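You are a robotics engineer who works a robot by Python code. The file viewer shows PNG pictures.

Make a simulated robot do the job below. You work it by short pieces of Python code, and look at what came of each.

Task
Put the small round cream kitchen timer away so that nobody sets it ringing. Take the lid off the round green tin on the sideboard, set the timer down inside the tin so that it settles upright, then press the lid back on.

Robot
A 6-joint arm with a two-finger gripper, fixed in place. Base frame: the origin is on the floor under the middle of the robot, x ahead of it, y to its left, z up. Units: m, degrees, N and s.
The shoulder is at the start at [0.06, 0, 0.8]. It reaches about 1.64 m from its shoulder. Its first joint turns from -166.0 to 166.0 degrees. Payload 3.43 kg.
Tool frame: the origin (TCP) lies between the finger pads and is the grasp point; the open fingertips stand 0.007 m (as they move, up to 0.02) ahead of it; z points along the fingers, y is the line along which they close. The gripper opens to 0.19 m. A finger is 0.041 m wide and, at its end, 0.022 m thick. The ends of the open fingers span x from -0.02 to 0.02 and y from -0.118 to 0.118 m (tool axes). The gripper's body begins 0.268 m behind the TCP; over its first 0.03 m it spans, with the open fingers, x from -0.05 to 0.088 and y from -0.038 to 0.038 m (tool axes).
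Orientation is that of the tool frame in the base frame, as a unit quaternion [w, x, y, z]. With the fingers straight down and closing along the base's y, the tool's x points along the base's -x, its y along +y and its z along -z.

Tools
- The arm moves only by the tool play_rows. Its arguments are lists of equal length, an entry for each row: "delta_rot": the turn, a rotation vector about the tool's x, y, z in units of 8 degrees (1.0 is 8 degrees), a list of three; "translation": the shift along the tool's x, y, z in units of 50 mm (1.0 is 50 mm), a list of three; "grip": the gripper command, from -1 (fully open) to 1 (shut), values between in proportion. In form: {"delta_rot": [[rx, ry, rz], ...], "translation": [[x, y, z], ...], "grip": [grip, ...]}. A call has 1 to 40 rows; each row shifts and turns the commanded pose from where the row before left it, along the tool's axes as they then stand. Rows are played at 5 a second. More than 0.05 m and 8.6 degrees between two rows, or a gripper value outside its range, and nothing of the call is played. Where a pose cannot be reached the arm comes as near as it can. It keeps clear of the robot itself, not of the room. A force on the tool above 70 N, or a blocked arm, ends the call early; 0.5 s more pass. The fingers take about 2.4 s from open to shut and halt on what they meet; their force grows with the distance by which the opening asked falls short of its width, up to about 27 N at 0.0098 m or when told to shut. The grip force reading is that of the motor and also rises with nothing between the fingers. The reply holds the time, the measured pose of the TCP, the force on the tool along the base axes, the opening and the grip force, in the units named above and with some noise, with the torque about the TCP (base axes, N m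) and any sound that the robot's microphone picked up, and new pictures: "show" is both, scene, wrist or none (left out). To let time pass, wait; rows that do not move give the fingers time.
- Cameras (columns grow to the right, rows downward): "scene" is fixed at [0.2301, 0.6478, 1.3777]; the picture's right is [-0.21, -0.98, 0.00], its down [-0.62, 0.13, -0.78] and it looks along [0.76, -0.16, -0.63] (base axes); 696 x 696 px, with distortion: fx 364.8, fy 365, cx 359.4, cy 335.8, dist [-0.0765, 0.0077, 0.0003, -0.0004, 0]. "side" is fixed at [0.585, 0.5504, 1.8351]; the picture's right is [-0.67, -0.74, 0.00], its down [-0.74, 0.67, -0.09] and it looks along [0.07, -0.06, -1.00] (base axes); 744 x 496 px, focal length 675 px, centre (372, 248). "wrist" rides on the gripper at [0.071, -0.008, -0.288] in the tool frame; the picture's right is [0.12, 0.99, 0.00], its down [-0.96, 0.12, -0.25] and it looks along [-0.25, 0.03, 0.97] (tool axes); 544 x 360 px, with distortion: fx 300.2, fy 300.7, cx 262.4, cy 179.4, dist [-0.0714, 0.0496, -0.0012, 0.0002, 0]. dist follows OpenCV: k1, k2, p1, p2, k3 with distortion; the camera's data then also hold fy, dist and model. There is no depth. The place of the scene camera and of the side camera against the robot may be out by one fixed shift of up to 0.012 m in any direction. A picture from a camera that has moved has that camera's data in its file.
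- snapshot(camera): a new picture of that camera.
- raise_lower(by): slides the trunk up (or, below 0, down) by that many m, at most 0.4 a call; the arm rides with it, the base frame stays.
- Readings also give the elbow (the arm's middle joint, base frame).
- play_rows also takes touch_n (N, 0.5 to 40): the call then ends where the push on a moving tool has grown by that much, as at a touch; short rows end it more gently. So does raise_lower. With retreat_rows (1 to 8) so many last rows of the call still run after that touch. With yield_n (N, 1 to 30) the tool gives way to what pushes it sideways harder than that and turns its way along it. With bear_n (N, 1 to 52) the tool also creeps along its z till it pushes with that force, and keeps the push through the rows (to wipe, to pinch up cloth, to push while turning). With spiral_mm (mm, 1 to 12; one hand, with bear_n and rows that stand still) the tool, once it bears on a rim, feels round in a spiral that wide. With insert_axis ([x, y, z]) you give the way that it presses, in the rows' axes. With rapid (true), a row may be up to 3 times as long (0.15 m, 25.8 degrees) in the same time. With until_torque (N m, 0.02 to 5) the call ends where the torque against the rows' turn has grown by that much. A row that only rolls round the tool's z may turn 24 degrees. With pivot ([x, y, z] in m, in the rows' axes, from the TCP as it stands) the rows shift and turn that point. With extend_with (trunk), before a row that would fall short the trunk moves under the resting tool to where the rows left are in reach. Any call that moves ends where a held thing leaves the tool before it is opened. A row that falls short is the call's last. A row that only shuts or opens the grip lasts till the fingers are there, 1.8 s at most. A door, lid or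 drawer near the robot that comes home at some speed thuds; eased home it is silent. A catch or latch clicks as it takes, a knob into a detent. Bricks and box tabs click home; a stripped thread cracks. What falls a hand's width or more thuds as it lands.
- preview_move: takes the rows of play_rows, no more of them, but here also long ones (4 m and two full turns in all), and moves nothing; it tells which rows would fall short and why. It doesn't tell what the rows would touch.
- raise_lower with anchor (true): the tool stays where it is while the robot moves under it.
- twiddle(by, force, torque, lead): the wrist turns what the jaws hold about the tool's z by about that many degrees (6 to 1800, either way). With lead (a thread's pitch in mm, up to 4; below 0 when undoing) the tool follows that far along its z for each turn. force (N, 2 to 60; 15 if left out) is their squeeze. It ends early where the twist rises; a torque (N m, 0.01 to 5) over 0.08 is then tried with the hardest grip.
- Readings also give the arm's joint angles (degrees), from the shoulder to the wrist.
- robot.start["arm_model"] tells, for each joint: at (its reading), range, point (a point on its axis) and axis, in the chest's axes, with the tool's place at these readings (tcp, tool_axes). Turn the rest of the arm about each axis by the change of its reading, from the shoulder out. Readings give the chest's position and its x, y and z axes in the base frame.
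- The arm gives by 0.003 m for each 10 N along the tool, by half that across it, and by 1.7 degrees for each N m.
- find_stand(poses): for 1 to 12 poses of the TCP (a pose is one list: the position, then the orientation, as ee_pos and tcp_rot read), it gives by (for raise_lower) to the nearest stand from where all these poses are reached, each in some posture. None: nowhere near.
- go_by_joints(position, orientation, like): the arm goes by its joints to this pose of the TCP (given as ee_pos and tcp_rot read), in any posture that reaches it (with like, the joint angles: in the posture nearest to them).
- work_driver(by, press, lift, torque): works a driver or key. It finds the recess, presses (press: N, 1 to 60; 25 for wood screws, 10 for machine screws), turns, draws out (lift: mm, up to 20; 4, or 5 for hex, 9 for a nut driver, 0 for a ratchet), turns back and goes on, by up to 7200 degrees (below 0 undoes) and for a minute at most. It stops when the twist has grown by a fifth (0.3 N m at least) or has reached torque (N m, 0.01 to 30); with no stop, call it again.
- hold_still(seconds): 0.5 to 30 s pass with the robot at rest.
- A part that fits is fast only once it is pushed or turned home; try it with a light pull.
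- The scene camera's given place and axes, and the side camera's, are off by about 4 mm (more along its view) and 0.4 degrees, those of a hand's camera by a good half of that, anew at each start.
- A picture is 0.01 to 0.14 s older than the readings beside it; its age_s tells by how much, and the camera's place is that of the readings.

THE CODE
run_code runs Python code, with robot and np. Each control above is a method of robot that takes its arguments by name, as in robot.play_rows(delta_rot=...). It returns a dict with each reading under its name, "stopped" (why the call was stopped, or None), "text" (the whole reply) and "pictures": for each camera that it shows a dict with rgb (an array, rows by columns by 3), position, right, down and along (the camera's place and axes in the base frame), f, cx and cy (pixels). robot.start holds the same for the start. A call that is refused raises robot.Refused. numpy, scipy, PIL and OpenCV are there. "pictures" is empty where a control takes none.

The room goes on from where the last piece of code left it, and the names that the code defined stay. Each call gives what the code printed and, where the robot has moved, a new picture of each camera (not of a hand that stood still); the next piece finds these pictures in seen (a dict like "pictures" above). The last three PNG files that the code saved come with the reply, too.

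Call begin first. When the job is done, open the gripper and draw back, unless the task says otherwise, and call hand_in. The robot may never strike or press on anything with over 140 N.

Request:
begin()

```text
The code runs in /workdir/runs/start0.
time: 0.0
ee_pos: [0.7773, 0.4209, 1.0619]
tcp_rot: [-0.001, 0.0, 1.0, 0.001]
wrist_force: [0.1, -0.1, -0.2]
moment: [0.0, 0.03, -0.01]
width: 0.1902
gripper_force: 0.0
joint angles: [-30.4, 23.0, 0.0, 67.3, 0.0, 89.7, 30.4]
elbow: [0.3356, 0.1612, 1.4312]
trunk travel left (down, up): [-0.175, 0.065]
chest position: [0.0004, 0.0009, 0.7987]
chest axes: [[1.0, 0.0, -0.0001], [0.0, 1.0, -0.0002], [0.0001, 0.0002, 1.0]]
at 0 s; pictures: scene, wrist, side
```

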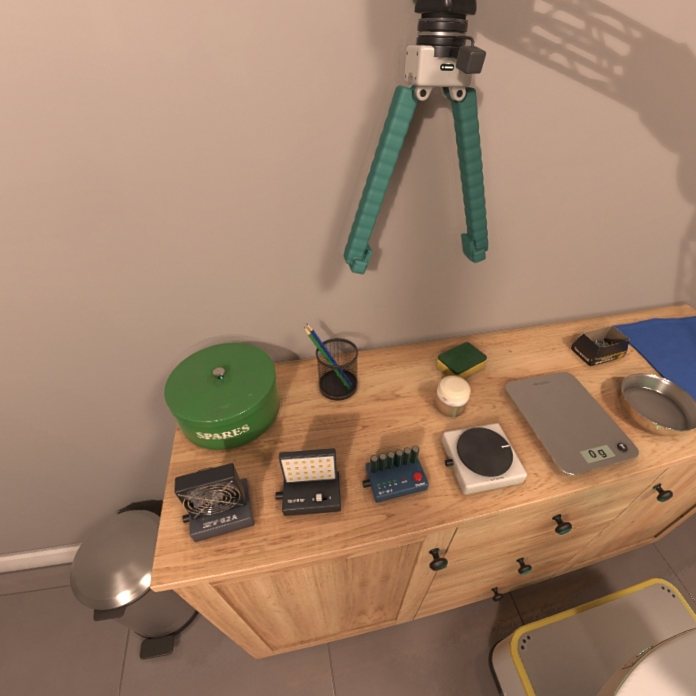

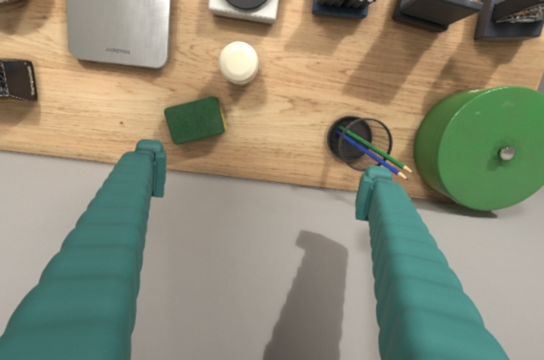

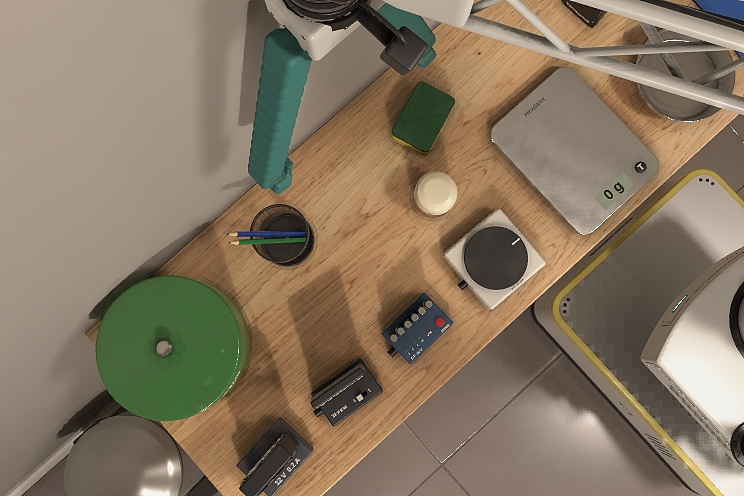

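```python
print({k:v for k,v in robot.start.items() if k not in('pictures','text')})
for c,p in robot.start['pictures'].items():
    print(c,{k:(v if k!='rgb' else v.shape) for k,v in p.items()})
from PIL import Image
import cv2
def crop(p,box,s,name):
    im=Image.fromarray(p['rgb']).crop(box); im=im.resize((im.width*s,im.height*s),Image.BICUBIC); im.save(name)
P=robot.start['pictures']
crop(P['scene'],(150,310,310,470),6,'a.png')
crop(P['scene'],(410,340,510,440),8,'b.png')
crop(P['side'],(80,260,280,440),5,'c.png')
```

```text
{'stopped': None, 'time': 0.0, 'ee_pos': [0.7773, 0.4209, 1.0619], 'tcp_rot': [-0.001, 0.0, 1.0, 0.001], 'wrist_force': [0.1, -0.1, -0.2], 'moment': [0.0, 0.03, -0.01], 'width': 0.1902, 'gripper_force': 0.0, 'joint angles': [-30.4, 23.0, 0.0, 67.3, 0.0, 89.7, 30.4], 'elbow': [0.3356, 0.1612, 1.4312], 'trunk travel left (down, up)': [-0.175, 0.065], 'chest position': [0.0004, 0.0009, 0.7987], 'chest axes': [[1.0, 0.0, -0.0001], [0.0, 1.0, -0.0002], [0.0001, 0.0002, 1.0]], 'arm_model': {'at': [-30.41, 22.99, 0.0, 67.28, 0.0, 89.72, 30.42], 'range': [[-164.0, 164.0], [-84.0, 118.0], [0.0, 0.0], [2.0, 147.0], [-164.0, 164.0], [-115.0, 115.0], [-172.0, 172.0]], 'point': [[0.06, -0.0001, -0.2143], [0.0599, -0.0002, 0.0001], [0.1314, 0.0418, 0.1955], [0.336, 0.1618, 0.633], [0.4776, 0.2449, 0.6798], [0.7781, 0.4213, 0.6782], [0.7781, 0.4213, 0.6082]], 'axis': [[0.0001, 0.0002, -1.0], [-0.5062, 0.8624, 0.0001], [0.0, 0.0, 0.0], [-0.5062, 0.8624, 0.0001], [0.8624, 0.5062, -0.0046], [-0.5062, 0.8624, 0.0001], [0.0002, 0.0002, -1.0]], 'slides': [False, False, False, False, False, False, False], 'tcp': [0.7782, 0.4214, 0.2632], 'tool_axes': [[-1.0, 0.0, -0.0002], [0.0, 1.0, 0.0002], [0.0002, 0.0002, -1.0]]}}
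scene {'position': array([0.2301, 0.6478, 1.3777]), 'right': array([-0.2122, -0.9772,  0.    ]), 'down': array([-0.6162,  0.1338, -0.7761]), 'along': array([ 0.7584, -0.1647, -0.6306]), 'f': 364.8, 'cx': 359.4, 'cy': 335.8, 'fy': 365.0, 'dist': array([-0.0765,  0.0077,  0.0003, -0.0004,  0.    ]), 'model': 'radial', 'age_s': 0.029, 'rgb': (696, 696, 3)}
wrist {'position': array([0.7071, 0.4141, 1.3499]), 'right': array([-1.199e-01,  9.928e-01, -1.000e-04]), 'down': array([0.9619, 0.1161, 0.2475]), 'along': array([ 0.2458,  0.0296, -0.9689]), 'f': 300.2, 'cx': 262.4, 'cy': 179.4, 'fy': 300.7, 'dist': array([-0.0714,  0.0496, -0.0012,  0.0002,  0.    ]), 'model': 'radial', 'age_s': 0.025, 'rgb': (360, 544, 3)}
side {'position': array([0.585 , 0.5504, 1.8351]), 'right': array([-0.6677, -0.7445,  0.    ]), 'down': array([-0.7415,  0.665 , -0.0897]), 'along': array([ 0.0668, -0.0599, -0.996 ]), 'f': 675.4, 'cx': 372.0, 'cy': 248.0, 'age_s': 0.049, 'rgb': (496, 744, 3)}
at 0 s; pictures: a.png, b.png, c.png
```

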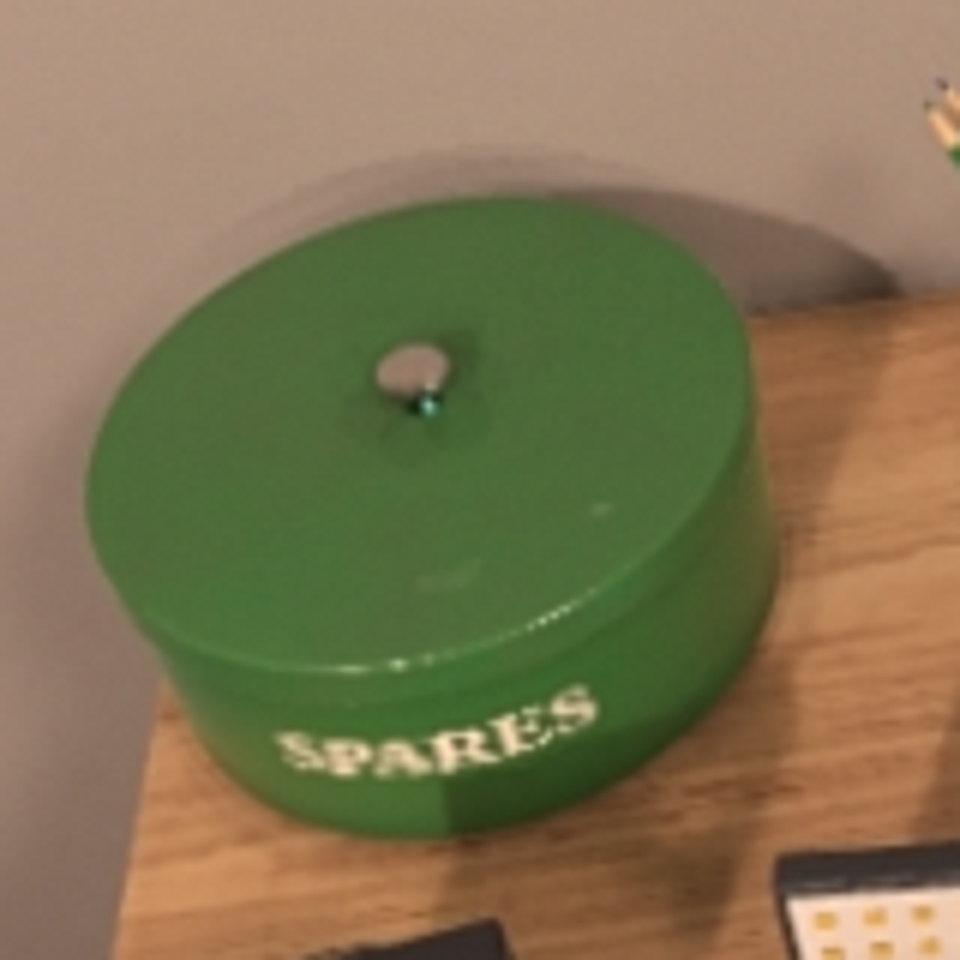

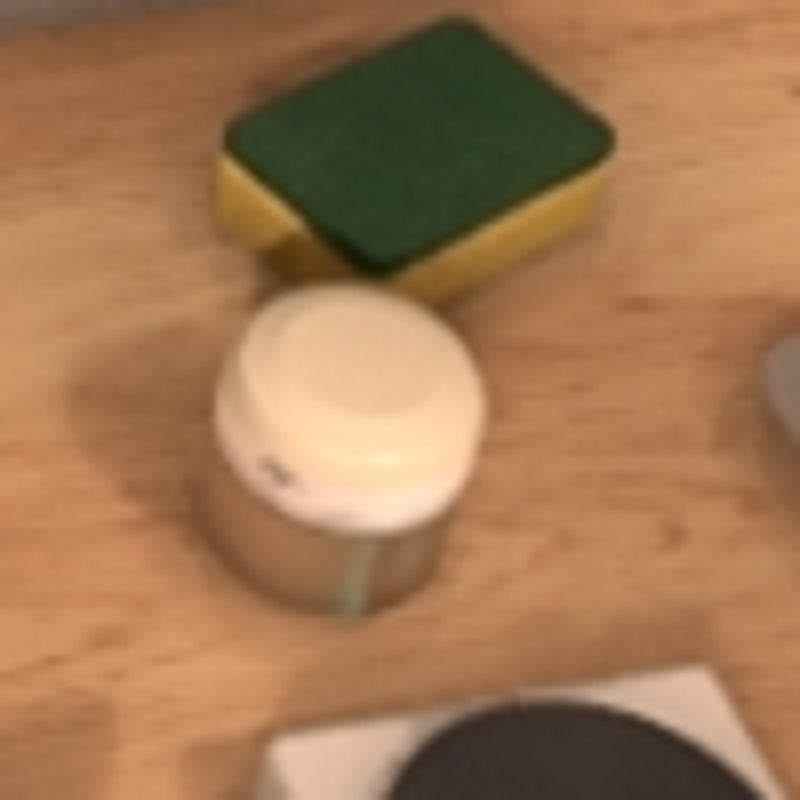

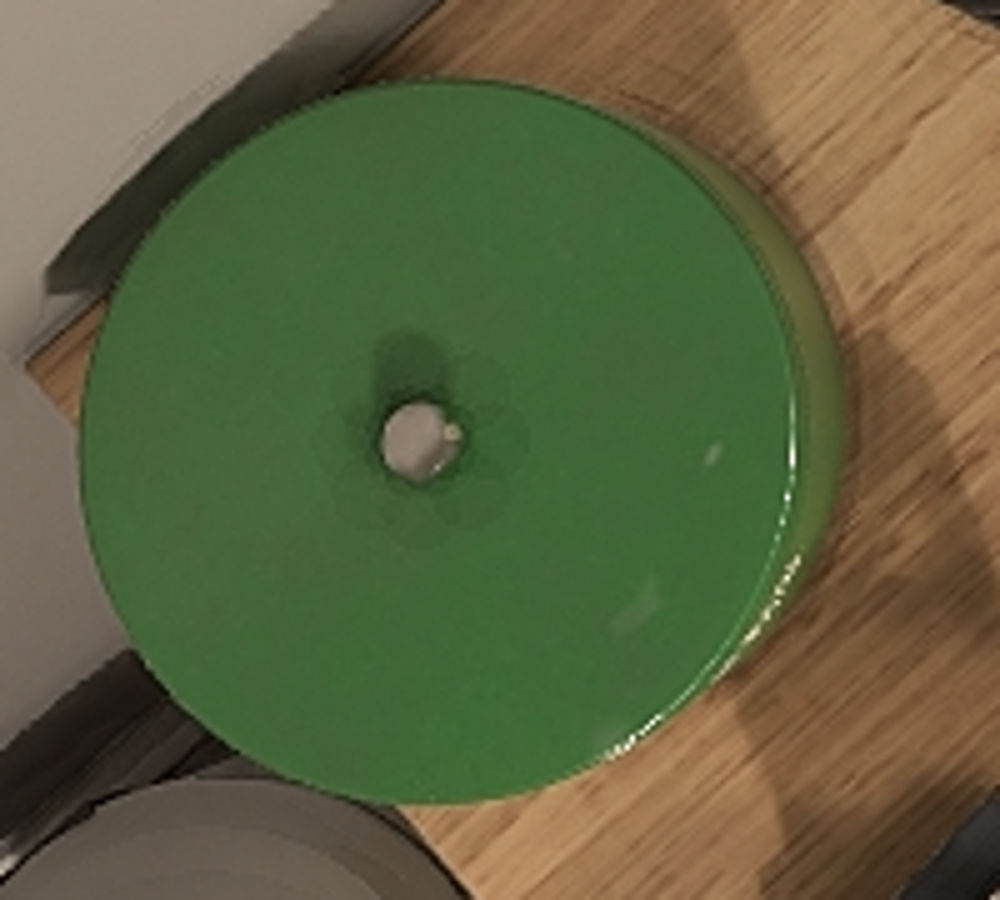

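```python
from scipy.spatial.transform import Rotation as Rot
from scipy.optimize import least_squares
def Kd(p):
    K=np.array([[p['f'],0,p['cx']],[0,p.get('fy',p['f']),p['cy']],[0,0,1.]]); d=np.array(p.get('dist',np.zeros(5)),float); return K,d
def ray(p,u,v):
    K,d=Kd(p); x,y=cv2.undistortPointsIter(np.array([[[u,v]]],float),K,d,None,None,(3,100,1e-9))[0,0]
    r=x*np.array(p['right'])+y*np.array(p['down'])+np.array(p['along']); return np.array(p['position']),r/np.linalg.norm(r)
def proj(p,X):
    K,d=Kd(p); X=np.atleast_2d(np.array(X,float))-p['position']; Rm=np.array([p['right'],p['down'],p['along']])
    return cv2.projectPoints((X@Rm.T),np.zeros(3),np.zeros(3),K,d)[0].reshape(-1,2)
def onz(p,u,v,z):
    o,r=ray(p,u,v); return o+r*(z-o[2])/r[2]
def tri(obs):
    A=np.zeros((3,3));b=np.zeros(3)
    for p,u,v in obs:
        o,r=ray(p,u,v); M=np.eye(3)-np.outer(r,r); A+=M;b+=M@o
    X=np.linalg.solve(A,b)
    return X.round(4),[ (proj(p,X)[0]-[u,v]).round(1) for p,u,v in obs]
sc,wr,sd=P['scene'],P['wrist'],P['side']
print('knob',tri([(sc,150+412/6-.5,310+368/6-.5),(sd,80+415/5-.5,260+441/5-.5),(wr,507.5,153.5)]))
print('timer',tri([(sc,410+358/8-.5,340+360/8-.5),(sd,436.5,190.5),(wr,238,61)]))
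print('table corner front left',tri([(sc,150,587),(sd,86,332)]))
crop(wr,(400,70,544,220),6,'a.png')
crop(wr,(150,20,300,160),6,'b.png')
crop(sd,(380,70,480,230),6,'c.png')
```

```text
knob (array([0.7357, 0.7947, 0.9154]), [array([2.2, 2.1]), array([ 0.2, -1. ]), array([4.4, 1.7])])
timer (array([0.6508, 0.3711, 0.8779]), [array([1.7, 0.2]), array([-2. ,  0.2]), array([ 0.3, -0.2])])
table corner front left (array([ 1.2443,  1.655 , -1.139 ]), [array([ 19.9, -20. ]), array([-4. , 33.7])])
at 0 s; pictures: a.png, b.png, c.png
```

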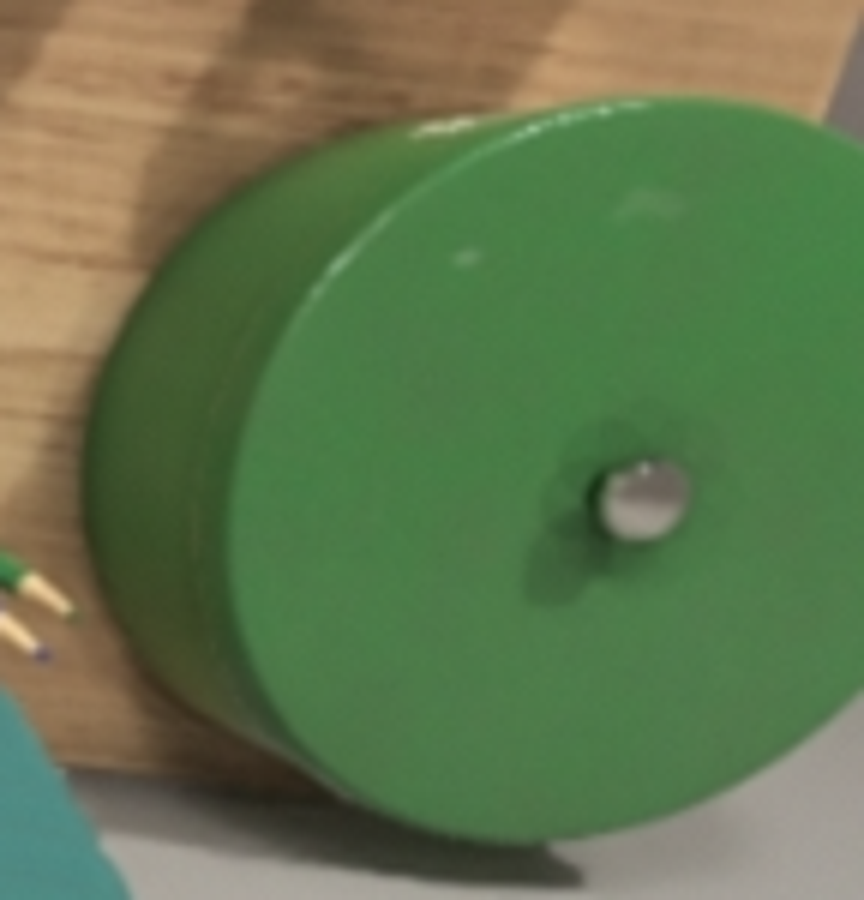

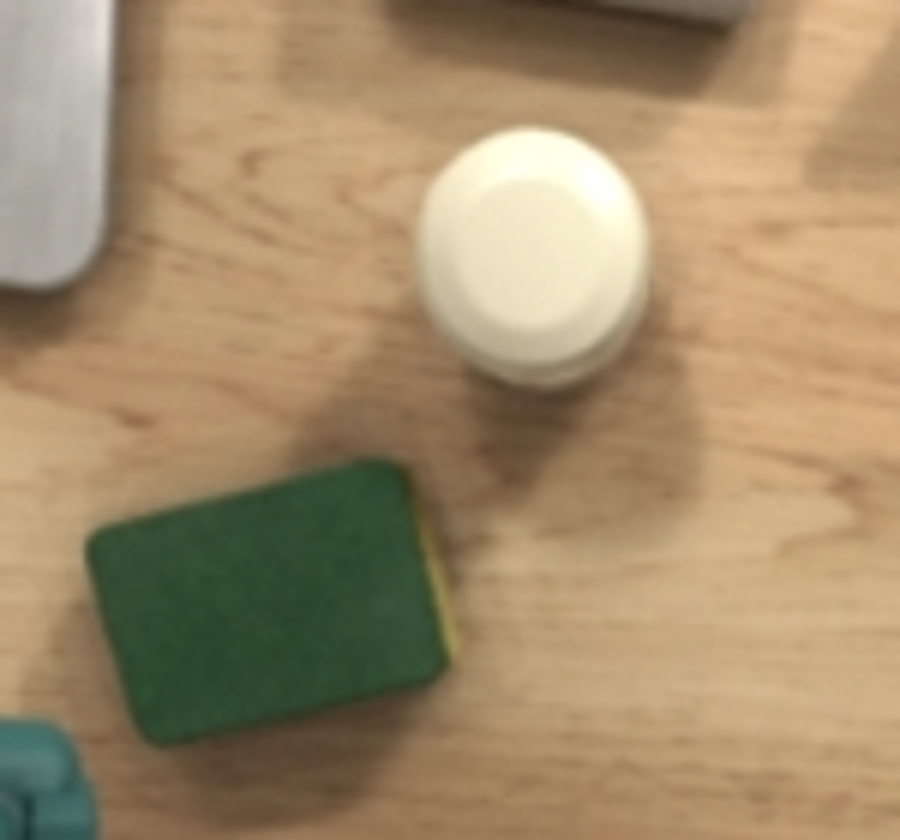

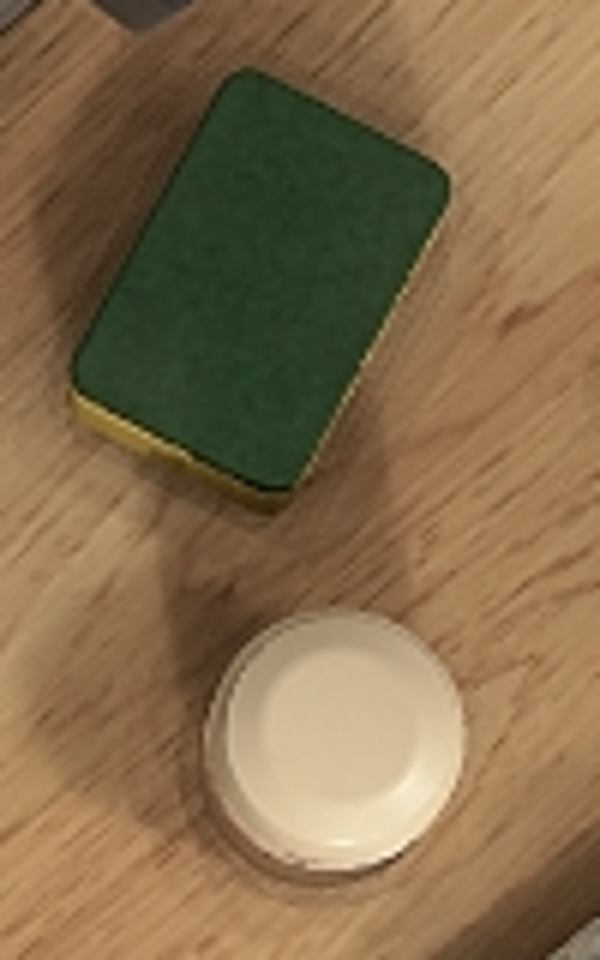

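```python
def ortho(p,z,x0=0.35,x1=0.95,y0=-0.1,y1=1.0,res=0.001):
    xs=np.arange(x1,x0,-res); ys=np.arange(y1,y0,-res)
    Xg,Yg=np.meshgrid(xs,ys,indexing='ij')
    X=np.stack([Xg.ravel(),Yg.ravel(),np.full(Xg.size,z)],1)-p['position']
    Rm=np.array([p['right'],p['down'],p['along']]); C=X@Rm.T
    x=C[:,0]/C[:,2]; y=C[:,1]/C[:,2]; K,d=Kd(p); r2=x*x+y*y
    k=1+d[0]*r2+d[1]*r2**2+d[4]*r2**3
    xd=x*k+2*d[2]*x*y+d[3]*(r2+2*x*x); yd=y*k+d[2]*(r2+2*y*y)+2*d[3]*x*y
    u=(xd*K[0,0]+K[0,2]).reshape(Xg.shape).astype('f4'); v=(yd*K[1,1]+K[1,2]).reshape(Xg.shape).astype('f4')
    return cv2.remap(p['rgb'],u,v,cv2.INTER_CUBIC)
def hp(im):
    g=cv2.cvtColor(im,cv2.COLOR_RGB2GRAY).astype('f4'); return cv2.GaussianBlur(g,(0,0),1.2)-cv2.GaussianBlur(g,(0,0),8)
for z in np.arange(0.79,0.85,0.005):
    out=[]
    for A,B in((sd,wr),(sd,sc),(sc,wr)):
        a=hp(ortho(A,z,0.62,0.78,0.43,0.55));b=hp(ortho(B,z,0.59,0.81,0.40,0.58))
        m=cv2.matchTemplate(b,a,cv2.TM_CCOEFF_NORMED); i=np.unravel_index(m.argmax(),m.shape); out.append((round(float(m.max()),2),int(i[0]-30),int(i[1]-30)))
    print(round(z,3),out)
Image.fromarray(ortho(sd,0.82)).save('a.png');Image.fromarray(ortho(sc,0.82)).save('b.png')
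```

```text
0.79 [(0.86, 2, -5), (0.79, -24, 1), (0.88, 25, -5)]
0.795 [(0.85, 2, -4), (0.81, -20, 0), (0.88, 21, -3)]
0.8 [(0.85, 1, -2), (0.81, -16, -1), (0.86, 17, -1)]
0.805 [(0.84, 0, -1), (0.82, -13, -2), (0.85, 13, 1)]
0.81 [(0.82, 0, 0), (0.83, -9, -3), (0.82, 8, 3)]
0.815 [(0.81, -1, 1), (0.83, -6, -4), (0.8, 4, 5)]
0.82 [(0.79, -2, 2), (0.83, -2, -5), (0.78, 0, 7)]
0.825 [(0.76, -2, 3), (0.82, 2, -6), (0.76, -4, 8)]
0.83 [(0.75, -3, 5), (0.82, 5, -6), (0.74, -8, 10)]
0.835 [(0.73, -4, 6), (0.81, 9, -7), (0.72, -12, 12)]
0.84 [(0.71, -5, 7), (0.8, 12, -8), (0.69, -16, 14)]
0.845 [(0.68, -5, 8), (0.79, 16, -9), (0.66, -20, 16)]
at 0 s; pictures: a.png, b.png
```

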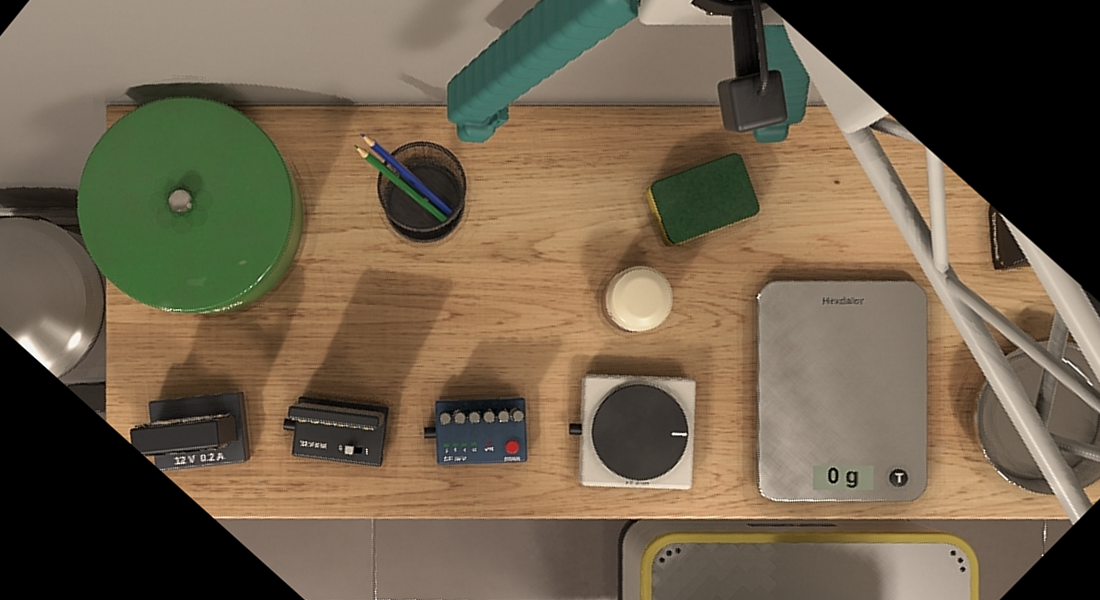

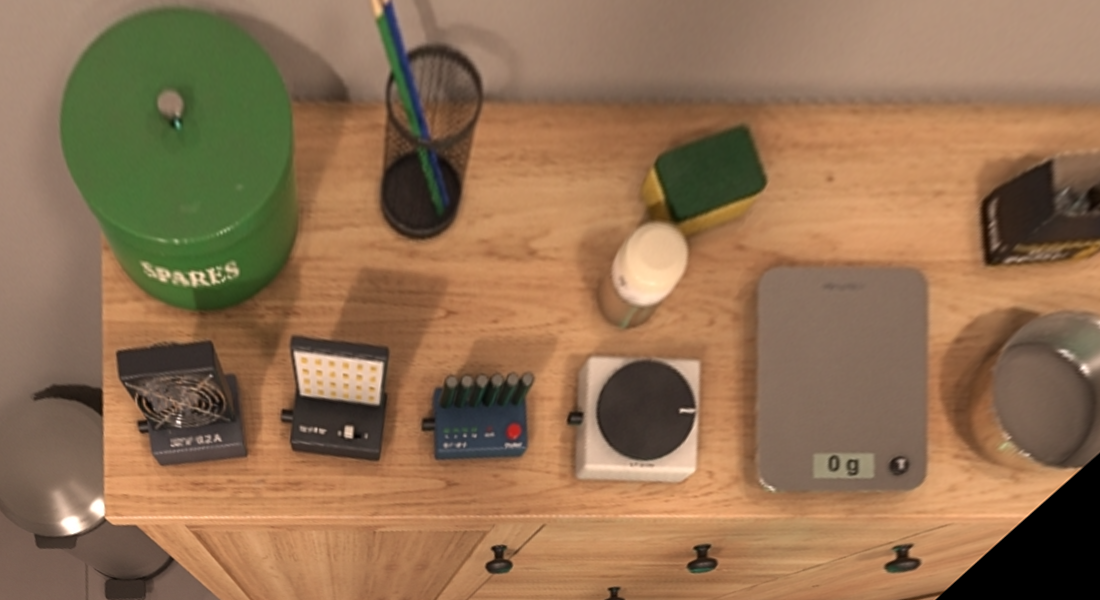

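```python
last=robot.start
G=-1.0
def q2R(q): return Rot.from_quat([q[1],q[2],q[3],q[0]])
def R2q(R): x,y,z,w=R.as_quat(); return [w,x,y,z]
RD=q2R([0,0,1,0])
def down(yaw=0): return Rot.from_euler('z',yaw,degrees=True)*RD
def gw(w): return float(np.clip(1-w/0.095,-1,1))
def rep(r):
    print({k:r.get(k) for k in('stopped','time','ee_pos','tcp_rot','wrist_force','moment','width','gripper_force')}, {k:v for k,v in r.items() if 'sound' in k or 'hear' in k})
def rows_to(pos,R=None,grip=None,step=0.03,astep=6,n=None,frm=None):
    p0=np.array(last['ee_pos']) if frm is None else np.array(frm[0]); R0=q2R(last['tcp_rot']) if frm is None else frm[1]
    if R is None: R=R0
    pos=np.array(pos,float); rv=(R0.inv()*R).as_rotvec()
    if n is None: n=max(1,int(np.ceil(np.linalg.norm(pos-p0)/step)),int(np.ceil(np.degrees(np.linalg.norm(rv))/astep)))
    dr=[];tr=[];Rc=R0
    for i in range(n):
        tr.append((Rc.inv().apply((pos-p0)/n)/0.05).tolist()); dr.append((np.degrees(rv)/n/8).tolist()); Rc=Rc*Rot.from_rotvec(rv/n)
    g=G if grip is None else grip
    return dict(delta_rot=dr,translation=tr,grip=[g]*n)
def play(rows,**kw):
    global last,G
    r=robot.play_rows(**rows,**kw); last=r; G=rows['grip'][-1]; rep(r); return r
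def moveto(pos,R=None,grip=None,step=0.03,astep=6,n=None,**kw):
    return play(rows_to(pos,R,grip,step,astep,n),**kw)
def snap(c):
    r=robot.snapshot(camera=c); return r['pictures'][c]
r=moveto([0.68,0.40,1.12],down())
rw=rows_to([0.62,-0.15,1.12],down())
print(robot.preview_move(**rw)['text'])
```

```text
{'stopped': None, 'time': 1.3, 'ee_pos': [0.6791, 0.399, 1.1204], 'tcp_rot': [0.004, 0.0, 1.0, 0.0], 'wrist_force': [-0.1, 0.6, -0.3], 'moment': [0.01, 0.01, -0.02], 'width': 0.1902, 'gripper_force': 0.1} {}
every row is in reach
at 1 s; pictures: scene, wrist, side
```

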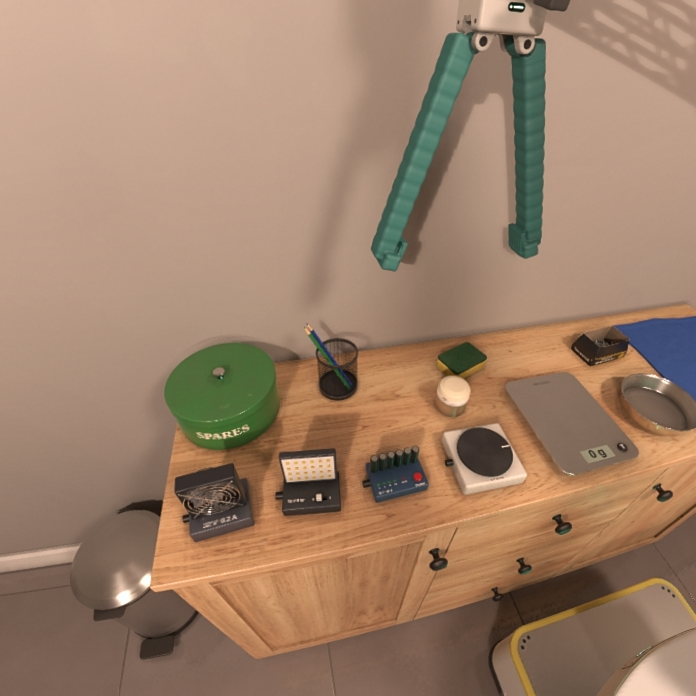

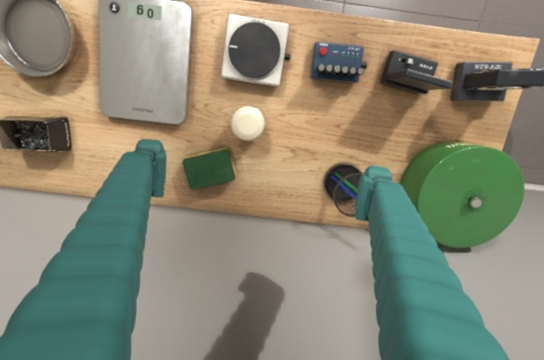

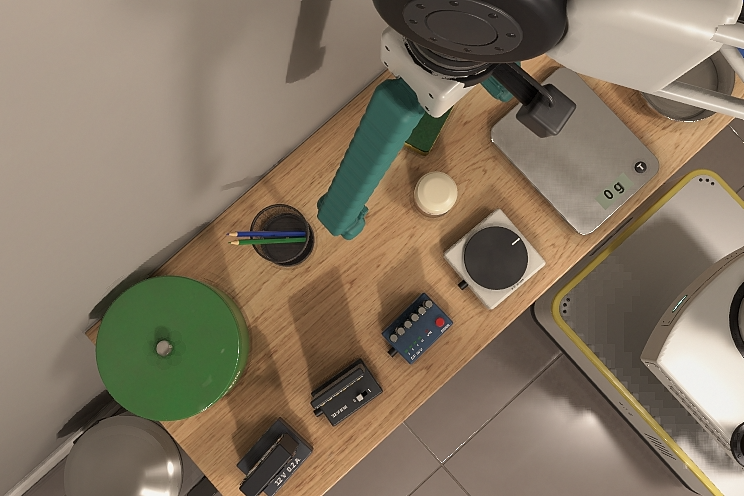

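```python
W=[wr,seen['wrist']]
r=moveto([0.62,-0.15,1.12],down(),step=0.04)
p=snap('wrist');W.append(p)
Image.fromarray(ortho(p,0.817,0.35,0.95,-0.8,0.4)).save('a.png')
```

```text
{'stopped': None, 'time': 4.6, 'ee_pos': [0.6208, -0.1491, 1.1216], 'tcp_rot': [0.0, -0.001, 1.0, 0.005], 'wrist_force': [-0.8, 0.6, -0.2], 'moment': [-0.07, 0.03, 0.04], 'width': 0.1902, 'gripper_force': 0.1} {}
at 5 s; pictures: scene, wrist, side, a.png
```

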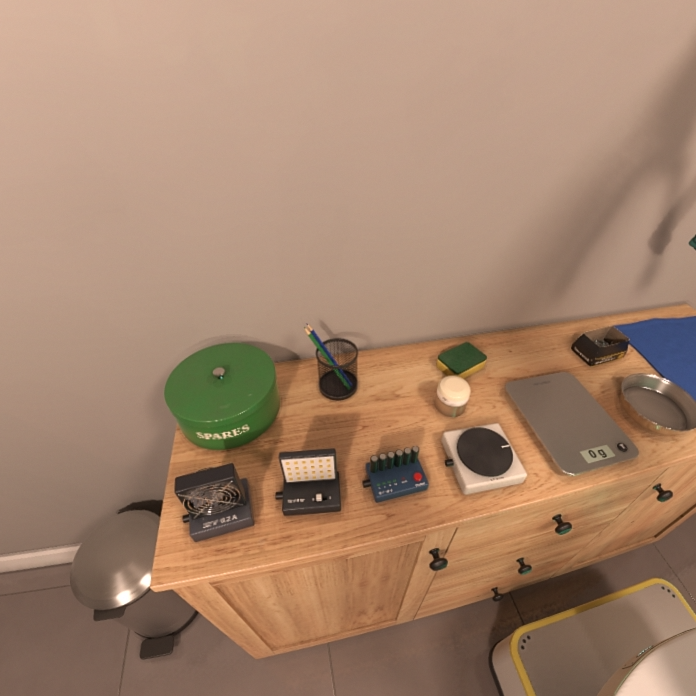

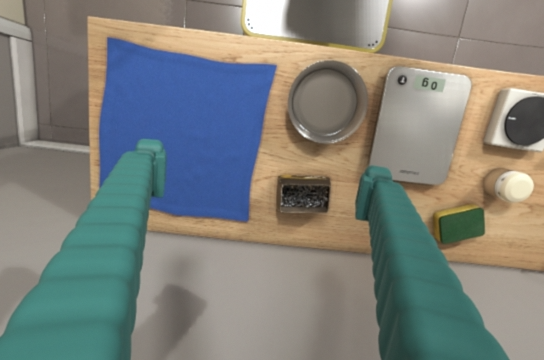

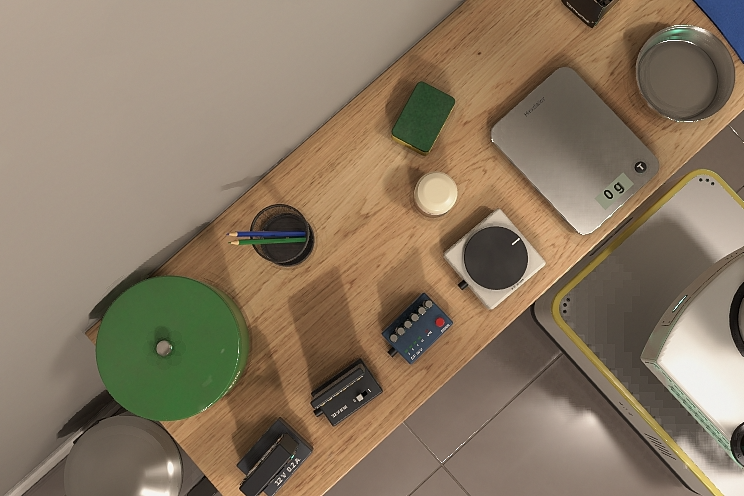

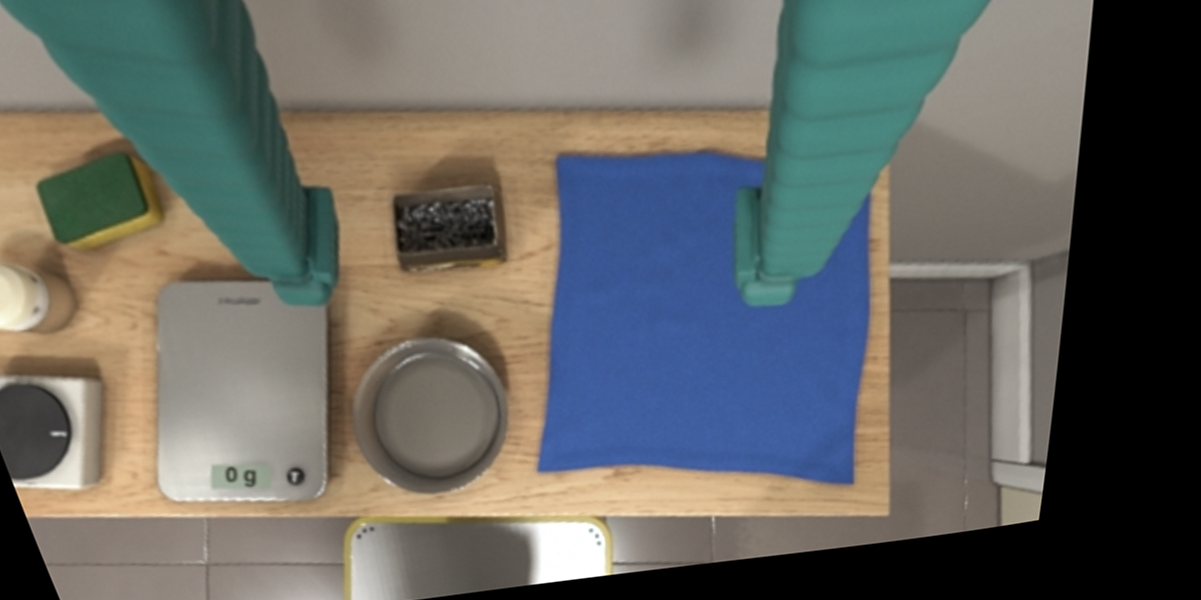

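```python
r=moveto([0.64,0.37,1.05],down(),step=0.04)
W.append(snap('wrist'))
r=moveto([0.66,0.62,1.05],down(),grip=gw(0.06))
r=moveto([0.66,0.62,1.05],down(),n=4)
W.append(snap('wrist'))
s=snap('scene')
crop(s,(200,150,420,420),4,'a.png')
```

```text
{'stopped': None, 'time': 7.9, 'ee_pos': [0.6408, 0.3704, 1.0417], 'tcp_rot': [-0.003, 0.0, 1.0, -0.009], 'wrist_force': [0.5, -0.3, -0.1], 'moment': [0.07, 0.06, 0.03], 'width': 0.1902, 'gripper_force': 0.1} {}
{'stopped': None, 'time': 10.2, 'ee_pos': [0.6611, 0.621, 1.0523], 'tcp_rot': [0.002, 0.001, 1.0, -0.001], 'wrist_force': [0.4, 0.0, -0.6], 'moment': [0.02, 0.0, 0.01], 'width': 0.0599, 'gripper_force': 0.1} {}
{'stopped': None, 'time': 11.1, 'ee_pos': [0.6603, 0.6187, 1.0512], 'tcp_rot': [-0.002, 0.001, 1.0, 0.004], 'wrist_force': [0.4, -0.1, -0.4], 'moment': [0.0, 0.0, 0.01], 'width': 0.0599, 'gripper_force': 0.1} {}
at 11 s; pictures: scene, wrist, side, a.png
```

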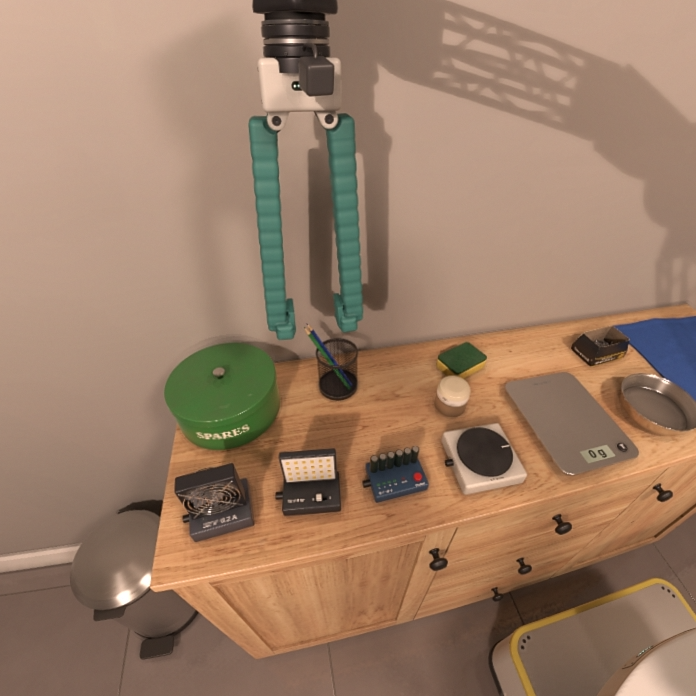

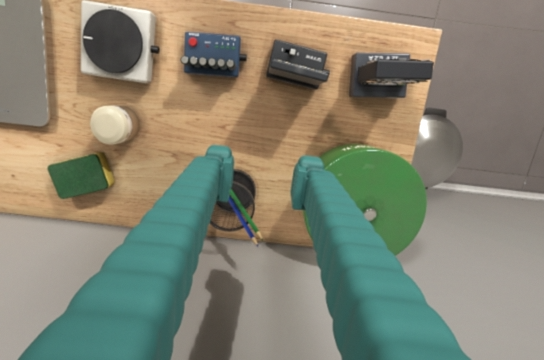

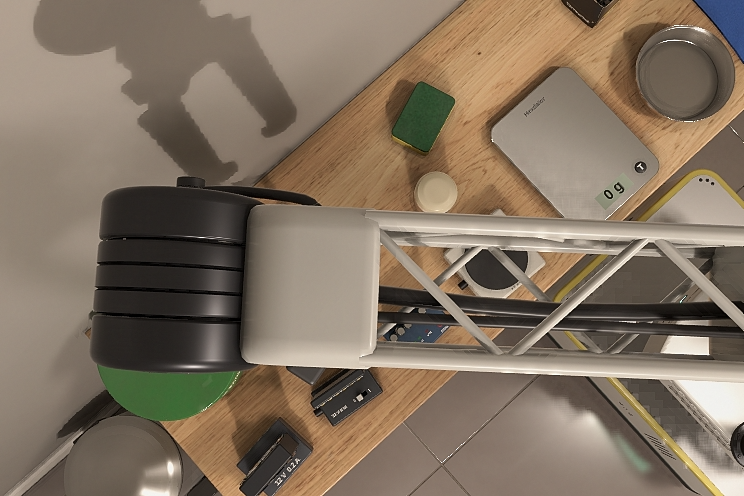

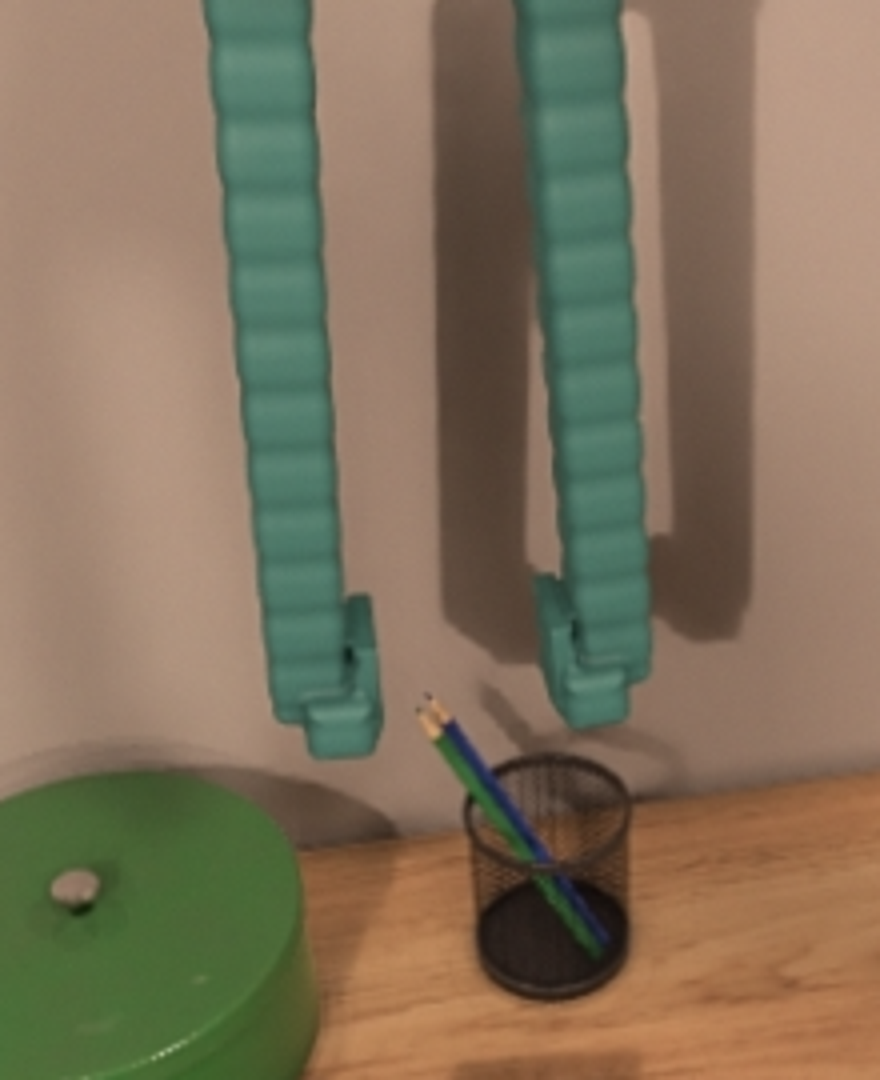

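```python
def settle(rows,k=3):
    g=rows['grip'][-1]
    return dict(delta_rot=rows['delta_rot']+[[0,0,0]]*k,translation=rows['translation']+[[0,0,0]]*k,grip=rows['grip']+[g]*k)
def go(pos,R=None,grip=None,step=0.025,astep=5,n=None,k=3,**kw):
    return play(settle(rows_to(pos,R,grip,step,astep,n),k),**kw)
go([0.735,0.795,1.05],down(),grip=gw(0.10))
W.append(snap('wrist'))
go([0.735,0.795,0.97],down())
W.append(snap('wrist'))
for i in range(3): rep(robot.hold_still(seconds=0.5))
crop(W[-1],(150,60,400,300),4,'a.png')
```

```text
{'stopped': None, 'time': 13.6, 'ee_pos': [0.728, 0.7845, 1.0496], 'tcp_rot': [0.002, 0.001, 1.0, 0.0], 'wrist_force': [0.5, 1.0, 0.4], 'moment': [0.02, 0.0, 0.02], 'width': 0.1001, 'gripper_force': 0.2} {}
{'stopped': None, 'time': 15.2, 'ee_pos': [0.7358, 0.7935, 0.9699], 'tcp_rot': [0.002, 0.001, 1.0, 0.0], 'wrist_force': [-0.5, -0.1, 0.3], 'moment': [-0.03, -0.01, 0.0], 'width': 0.1001, 'gripper_force': 0.1} {}
{'stopped': None, 'time': 15.7, 'ee_pos': [0.7358, 0.7936, 0.97], 'tcp_rot': [0.002, 0.001, 1.0, 0.0], 'wrist_force': [-0.2, 0.2, 0.8], 'moment': [0.02, 0.0, 0.0], 'width': 0.1001, 'gripper_force': 0.0} {}
{'stopped': None, 'time': 16.2, 'ee_pos': [0.7358, 0.7936, 0.97], 'tcp_rot': [0.002, 0.001, 1.0, 0.0], 'wrist_force': [0.3, -0.5, 0.5], 'moment': [0.01, -0.01, 0.01], 'width': 0.1001, 'gripper_force': 0.0} {}
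{'stopped': None, 'time': 16.7, 'ee_pos': [0.7358, 0.7936, 0.97], 'tcp_rot': [0.002, 0.001, 1.0, 0.0], 'wrist_force': [0.8, 0.2, -0.3], 'moment': [0.02, 0.02, 0.02], 'width': 0.1001, 'gripper_force': 0.0} {}
at 17 s; pictures: scene, wrist, side, a.png
```

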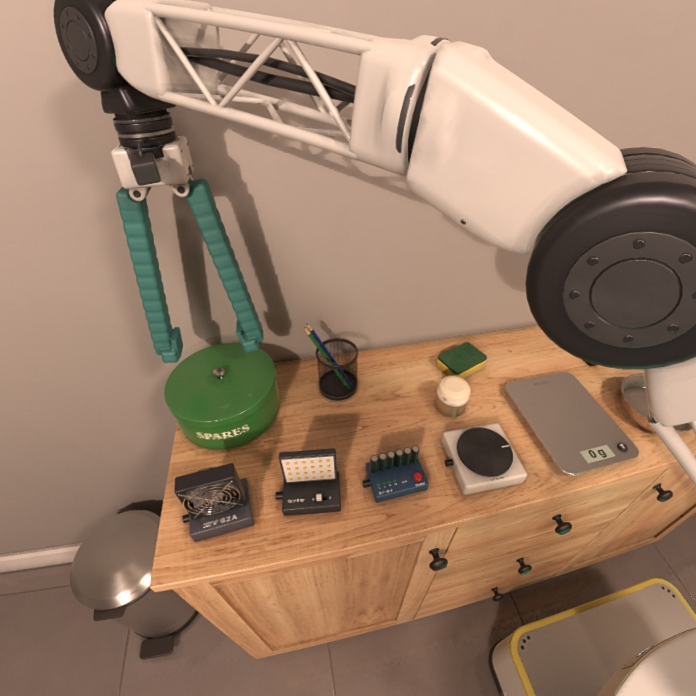

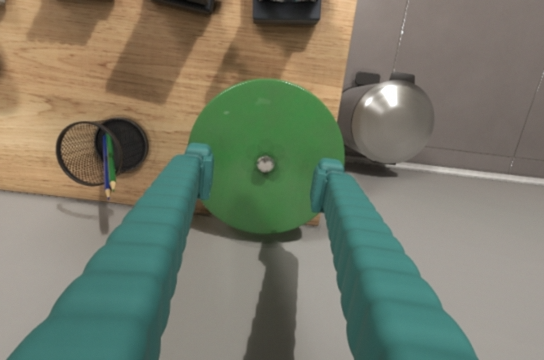

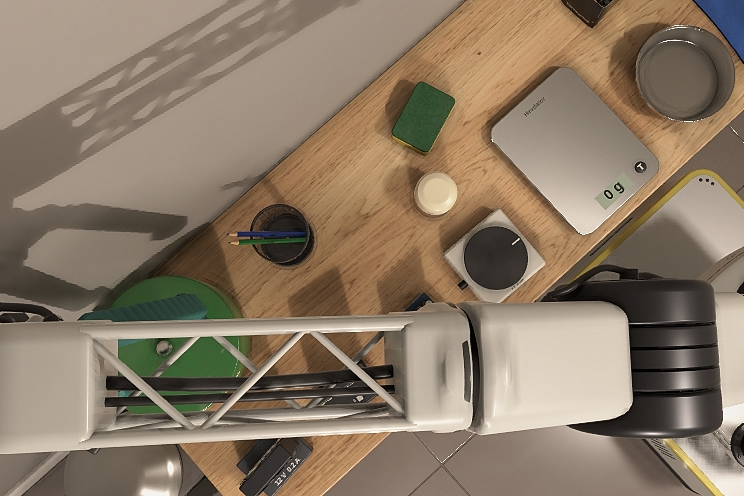

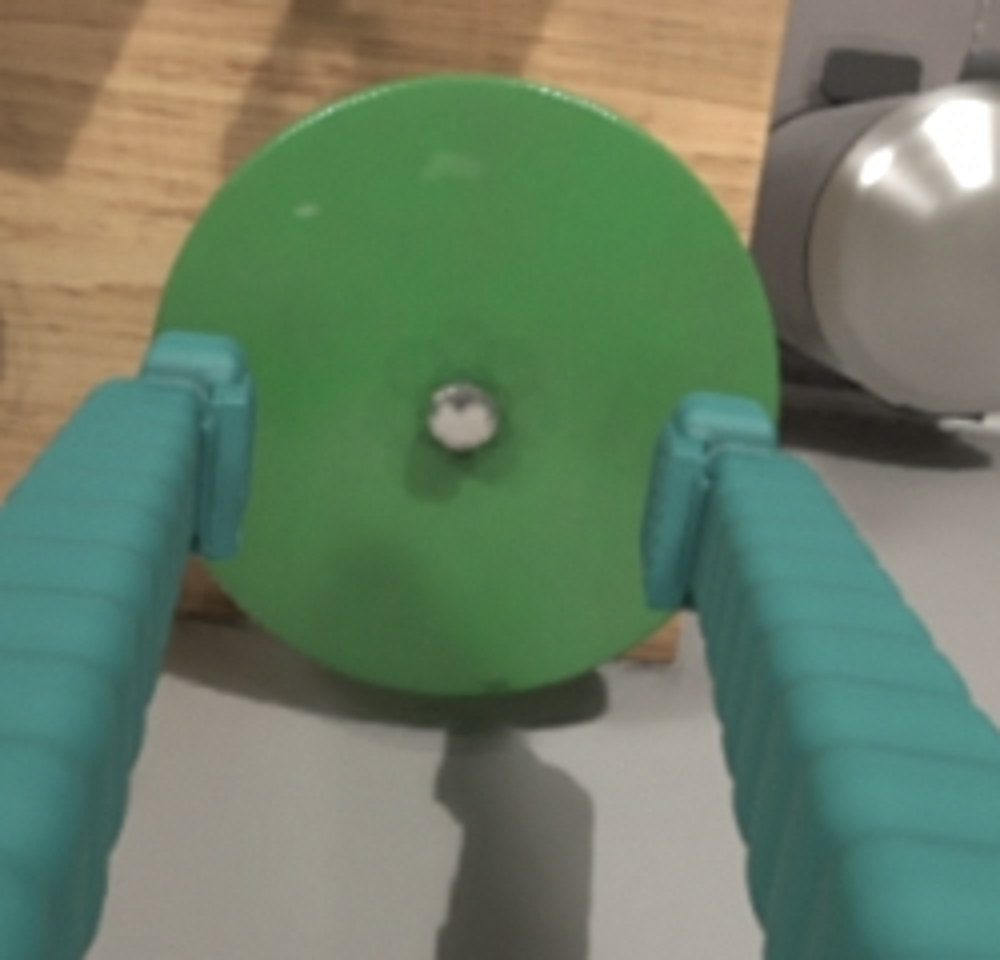

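```python
r=robot.raise_lower(by=0.055); last=r; print(r['text'])
W.append(snap('wrist'))
go([0.66,0.795,1.0],down(),grip=gw(0.19),k=6)
W.append(snap('wrist'))
go([0.735,0.795,0.96],down())
W.append(snap('wrist'))
print(len(W))
ims=[]
for p in W[3:]:
    u,v=proj(p,[0.736,0.795,0.915])[0]; 
    im=Image.fromarray(p['rgb']).crop((int(u)-20,int(v)-20,int(u)+20,int(v)+20)).resize((320,320),Image.BICUBIC); ims.append(np.array(im)); print(int(u)-20,int(v)-20)
while len(ims)%4: ims.append(ims[0]*0)
Image.fromarray(np.vstack([np.hstack(ims[i:i+4]) for i in range(0,len(ims),4)])).save('a.png')
```

```text
time: 18.0
ee_pos: [0.7352, 0.7942, 1.0244]
tcp_rot: [0.002, 0.001, 1.0, 0.0]
wrist_force: [0.3, -0.3, 0.6]
moment: [0.01, 0.01, 0.01]
width: 0.1001
gripper_force: 0.1
joint angles: [-49.6, 46.0, 0.0, 34.9, -0.1, 98.9, 49.7]
elbow: [0.4104, 0.4131, 1.3104]
trunk travel left (down, up): [-0.231, 0.009]
chest position: [-0.0005, -0.0003, 0.8564]
chest axes: [[1.0, 0.0, -0.0001], [0.0, 1.0, -0.0004], [0.0001, 0.0004, 1.0]]
{'stopped': None, 'time': 20.1, 'ee_pos': [0.6616, 0.794, 0.9997], 'tcp_rot': [-0.003, -0.003, 1.0, 0.001], 'wrist_force': [0.6, -0.6, -0.1], 'moment': [0.04, -0.02, 0.01], 'width': 0.1902, 'gripper_force': 0.0} {}
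{'stopped': None, 'time': 21.6, 'ee_pos': [0.7354, 0.7945, 0.9598], 'tcp_rot': [0.002, 0.002, 1.0, 0.002], 'wrist_force': [0.6, -0.2, -0.9], 'moment': [0.0, -0.01, -0.02], 'width': 0.1902, 'gripper_force': 0.0} {}
10
513 231
350 197
249 140
242 146
242 137
235 197
242 150
at 22 s; pictures: scene, wrist, side, a.png
```

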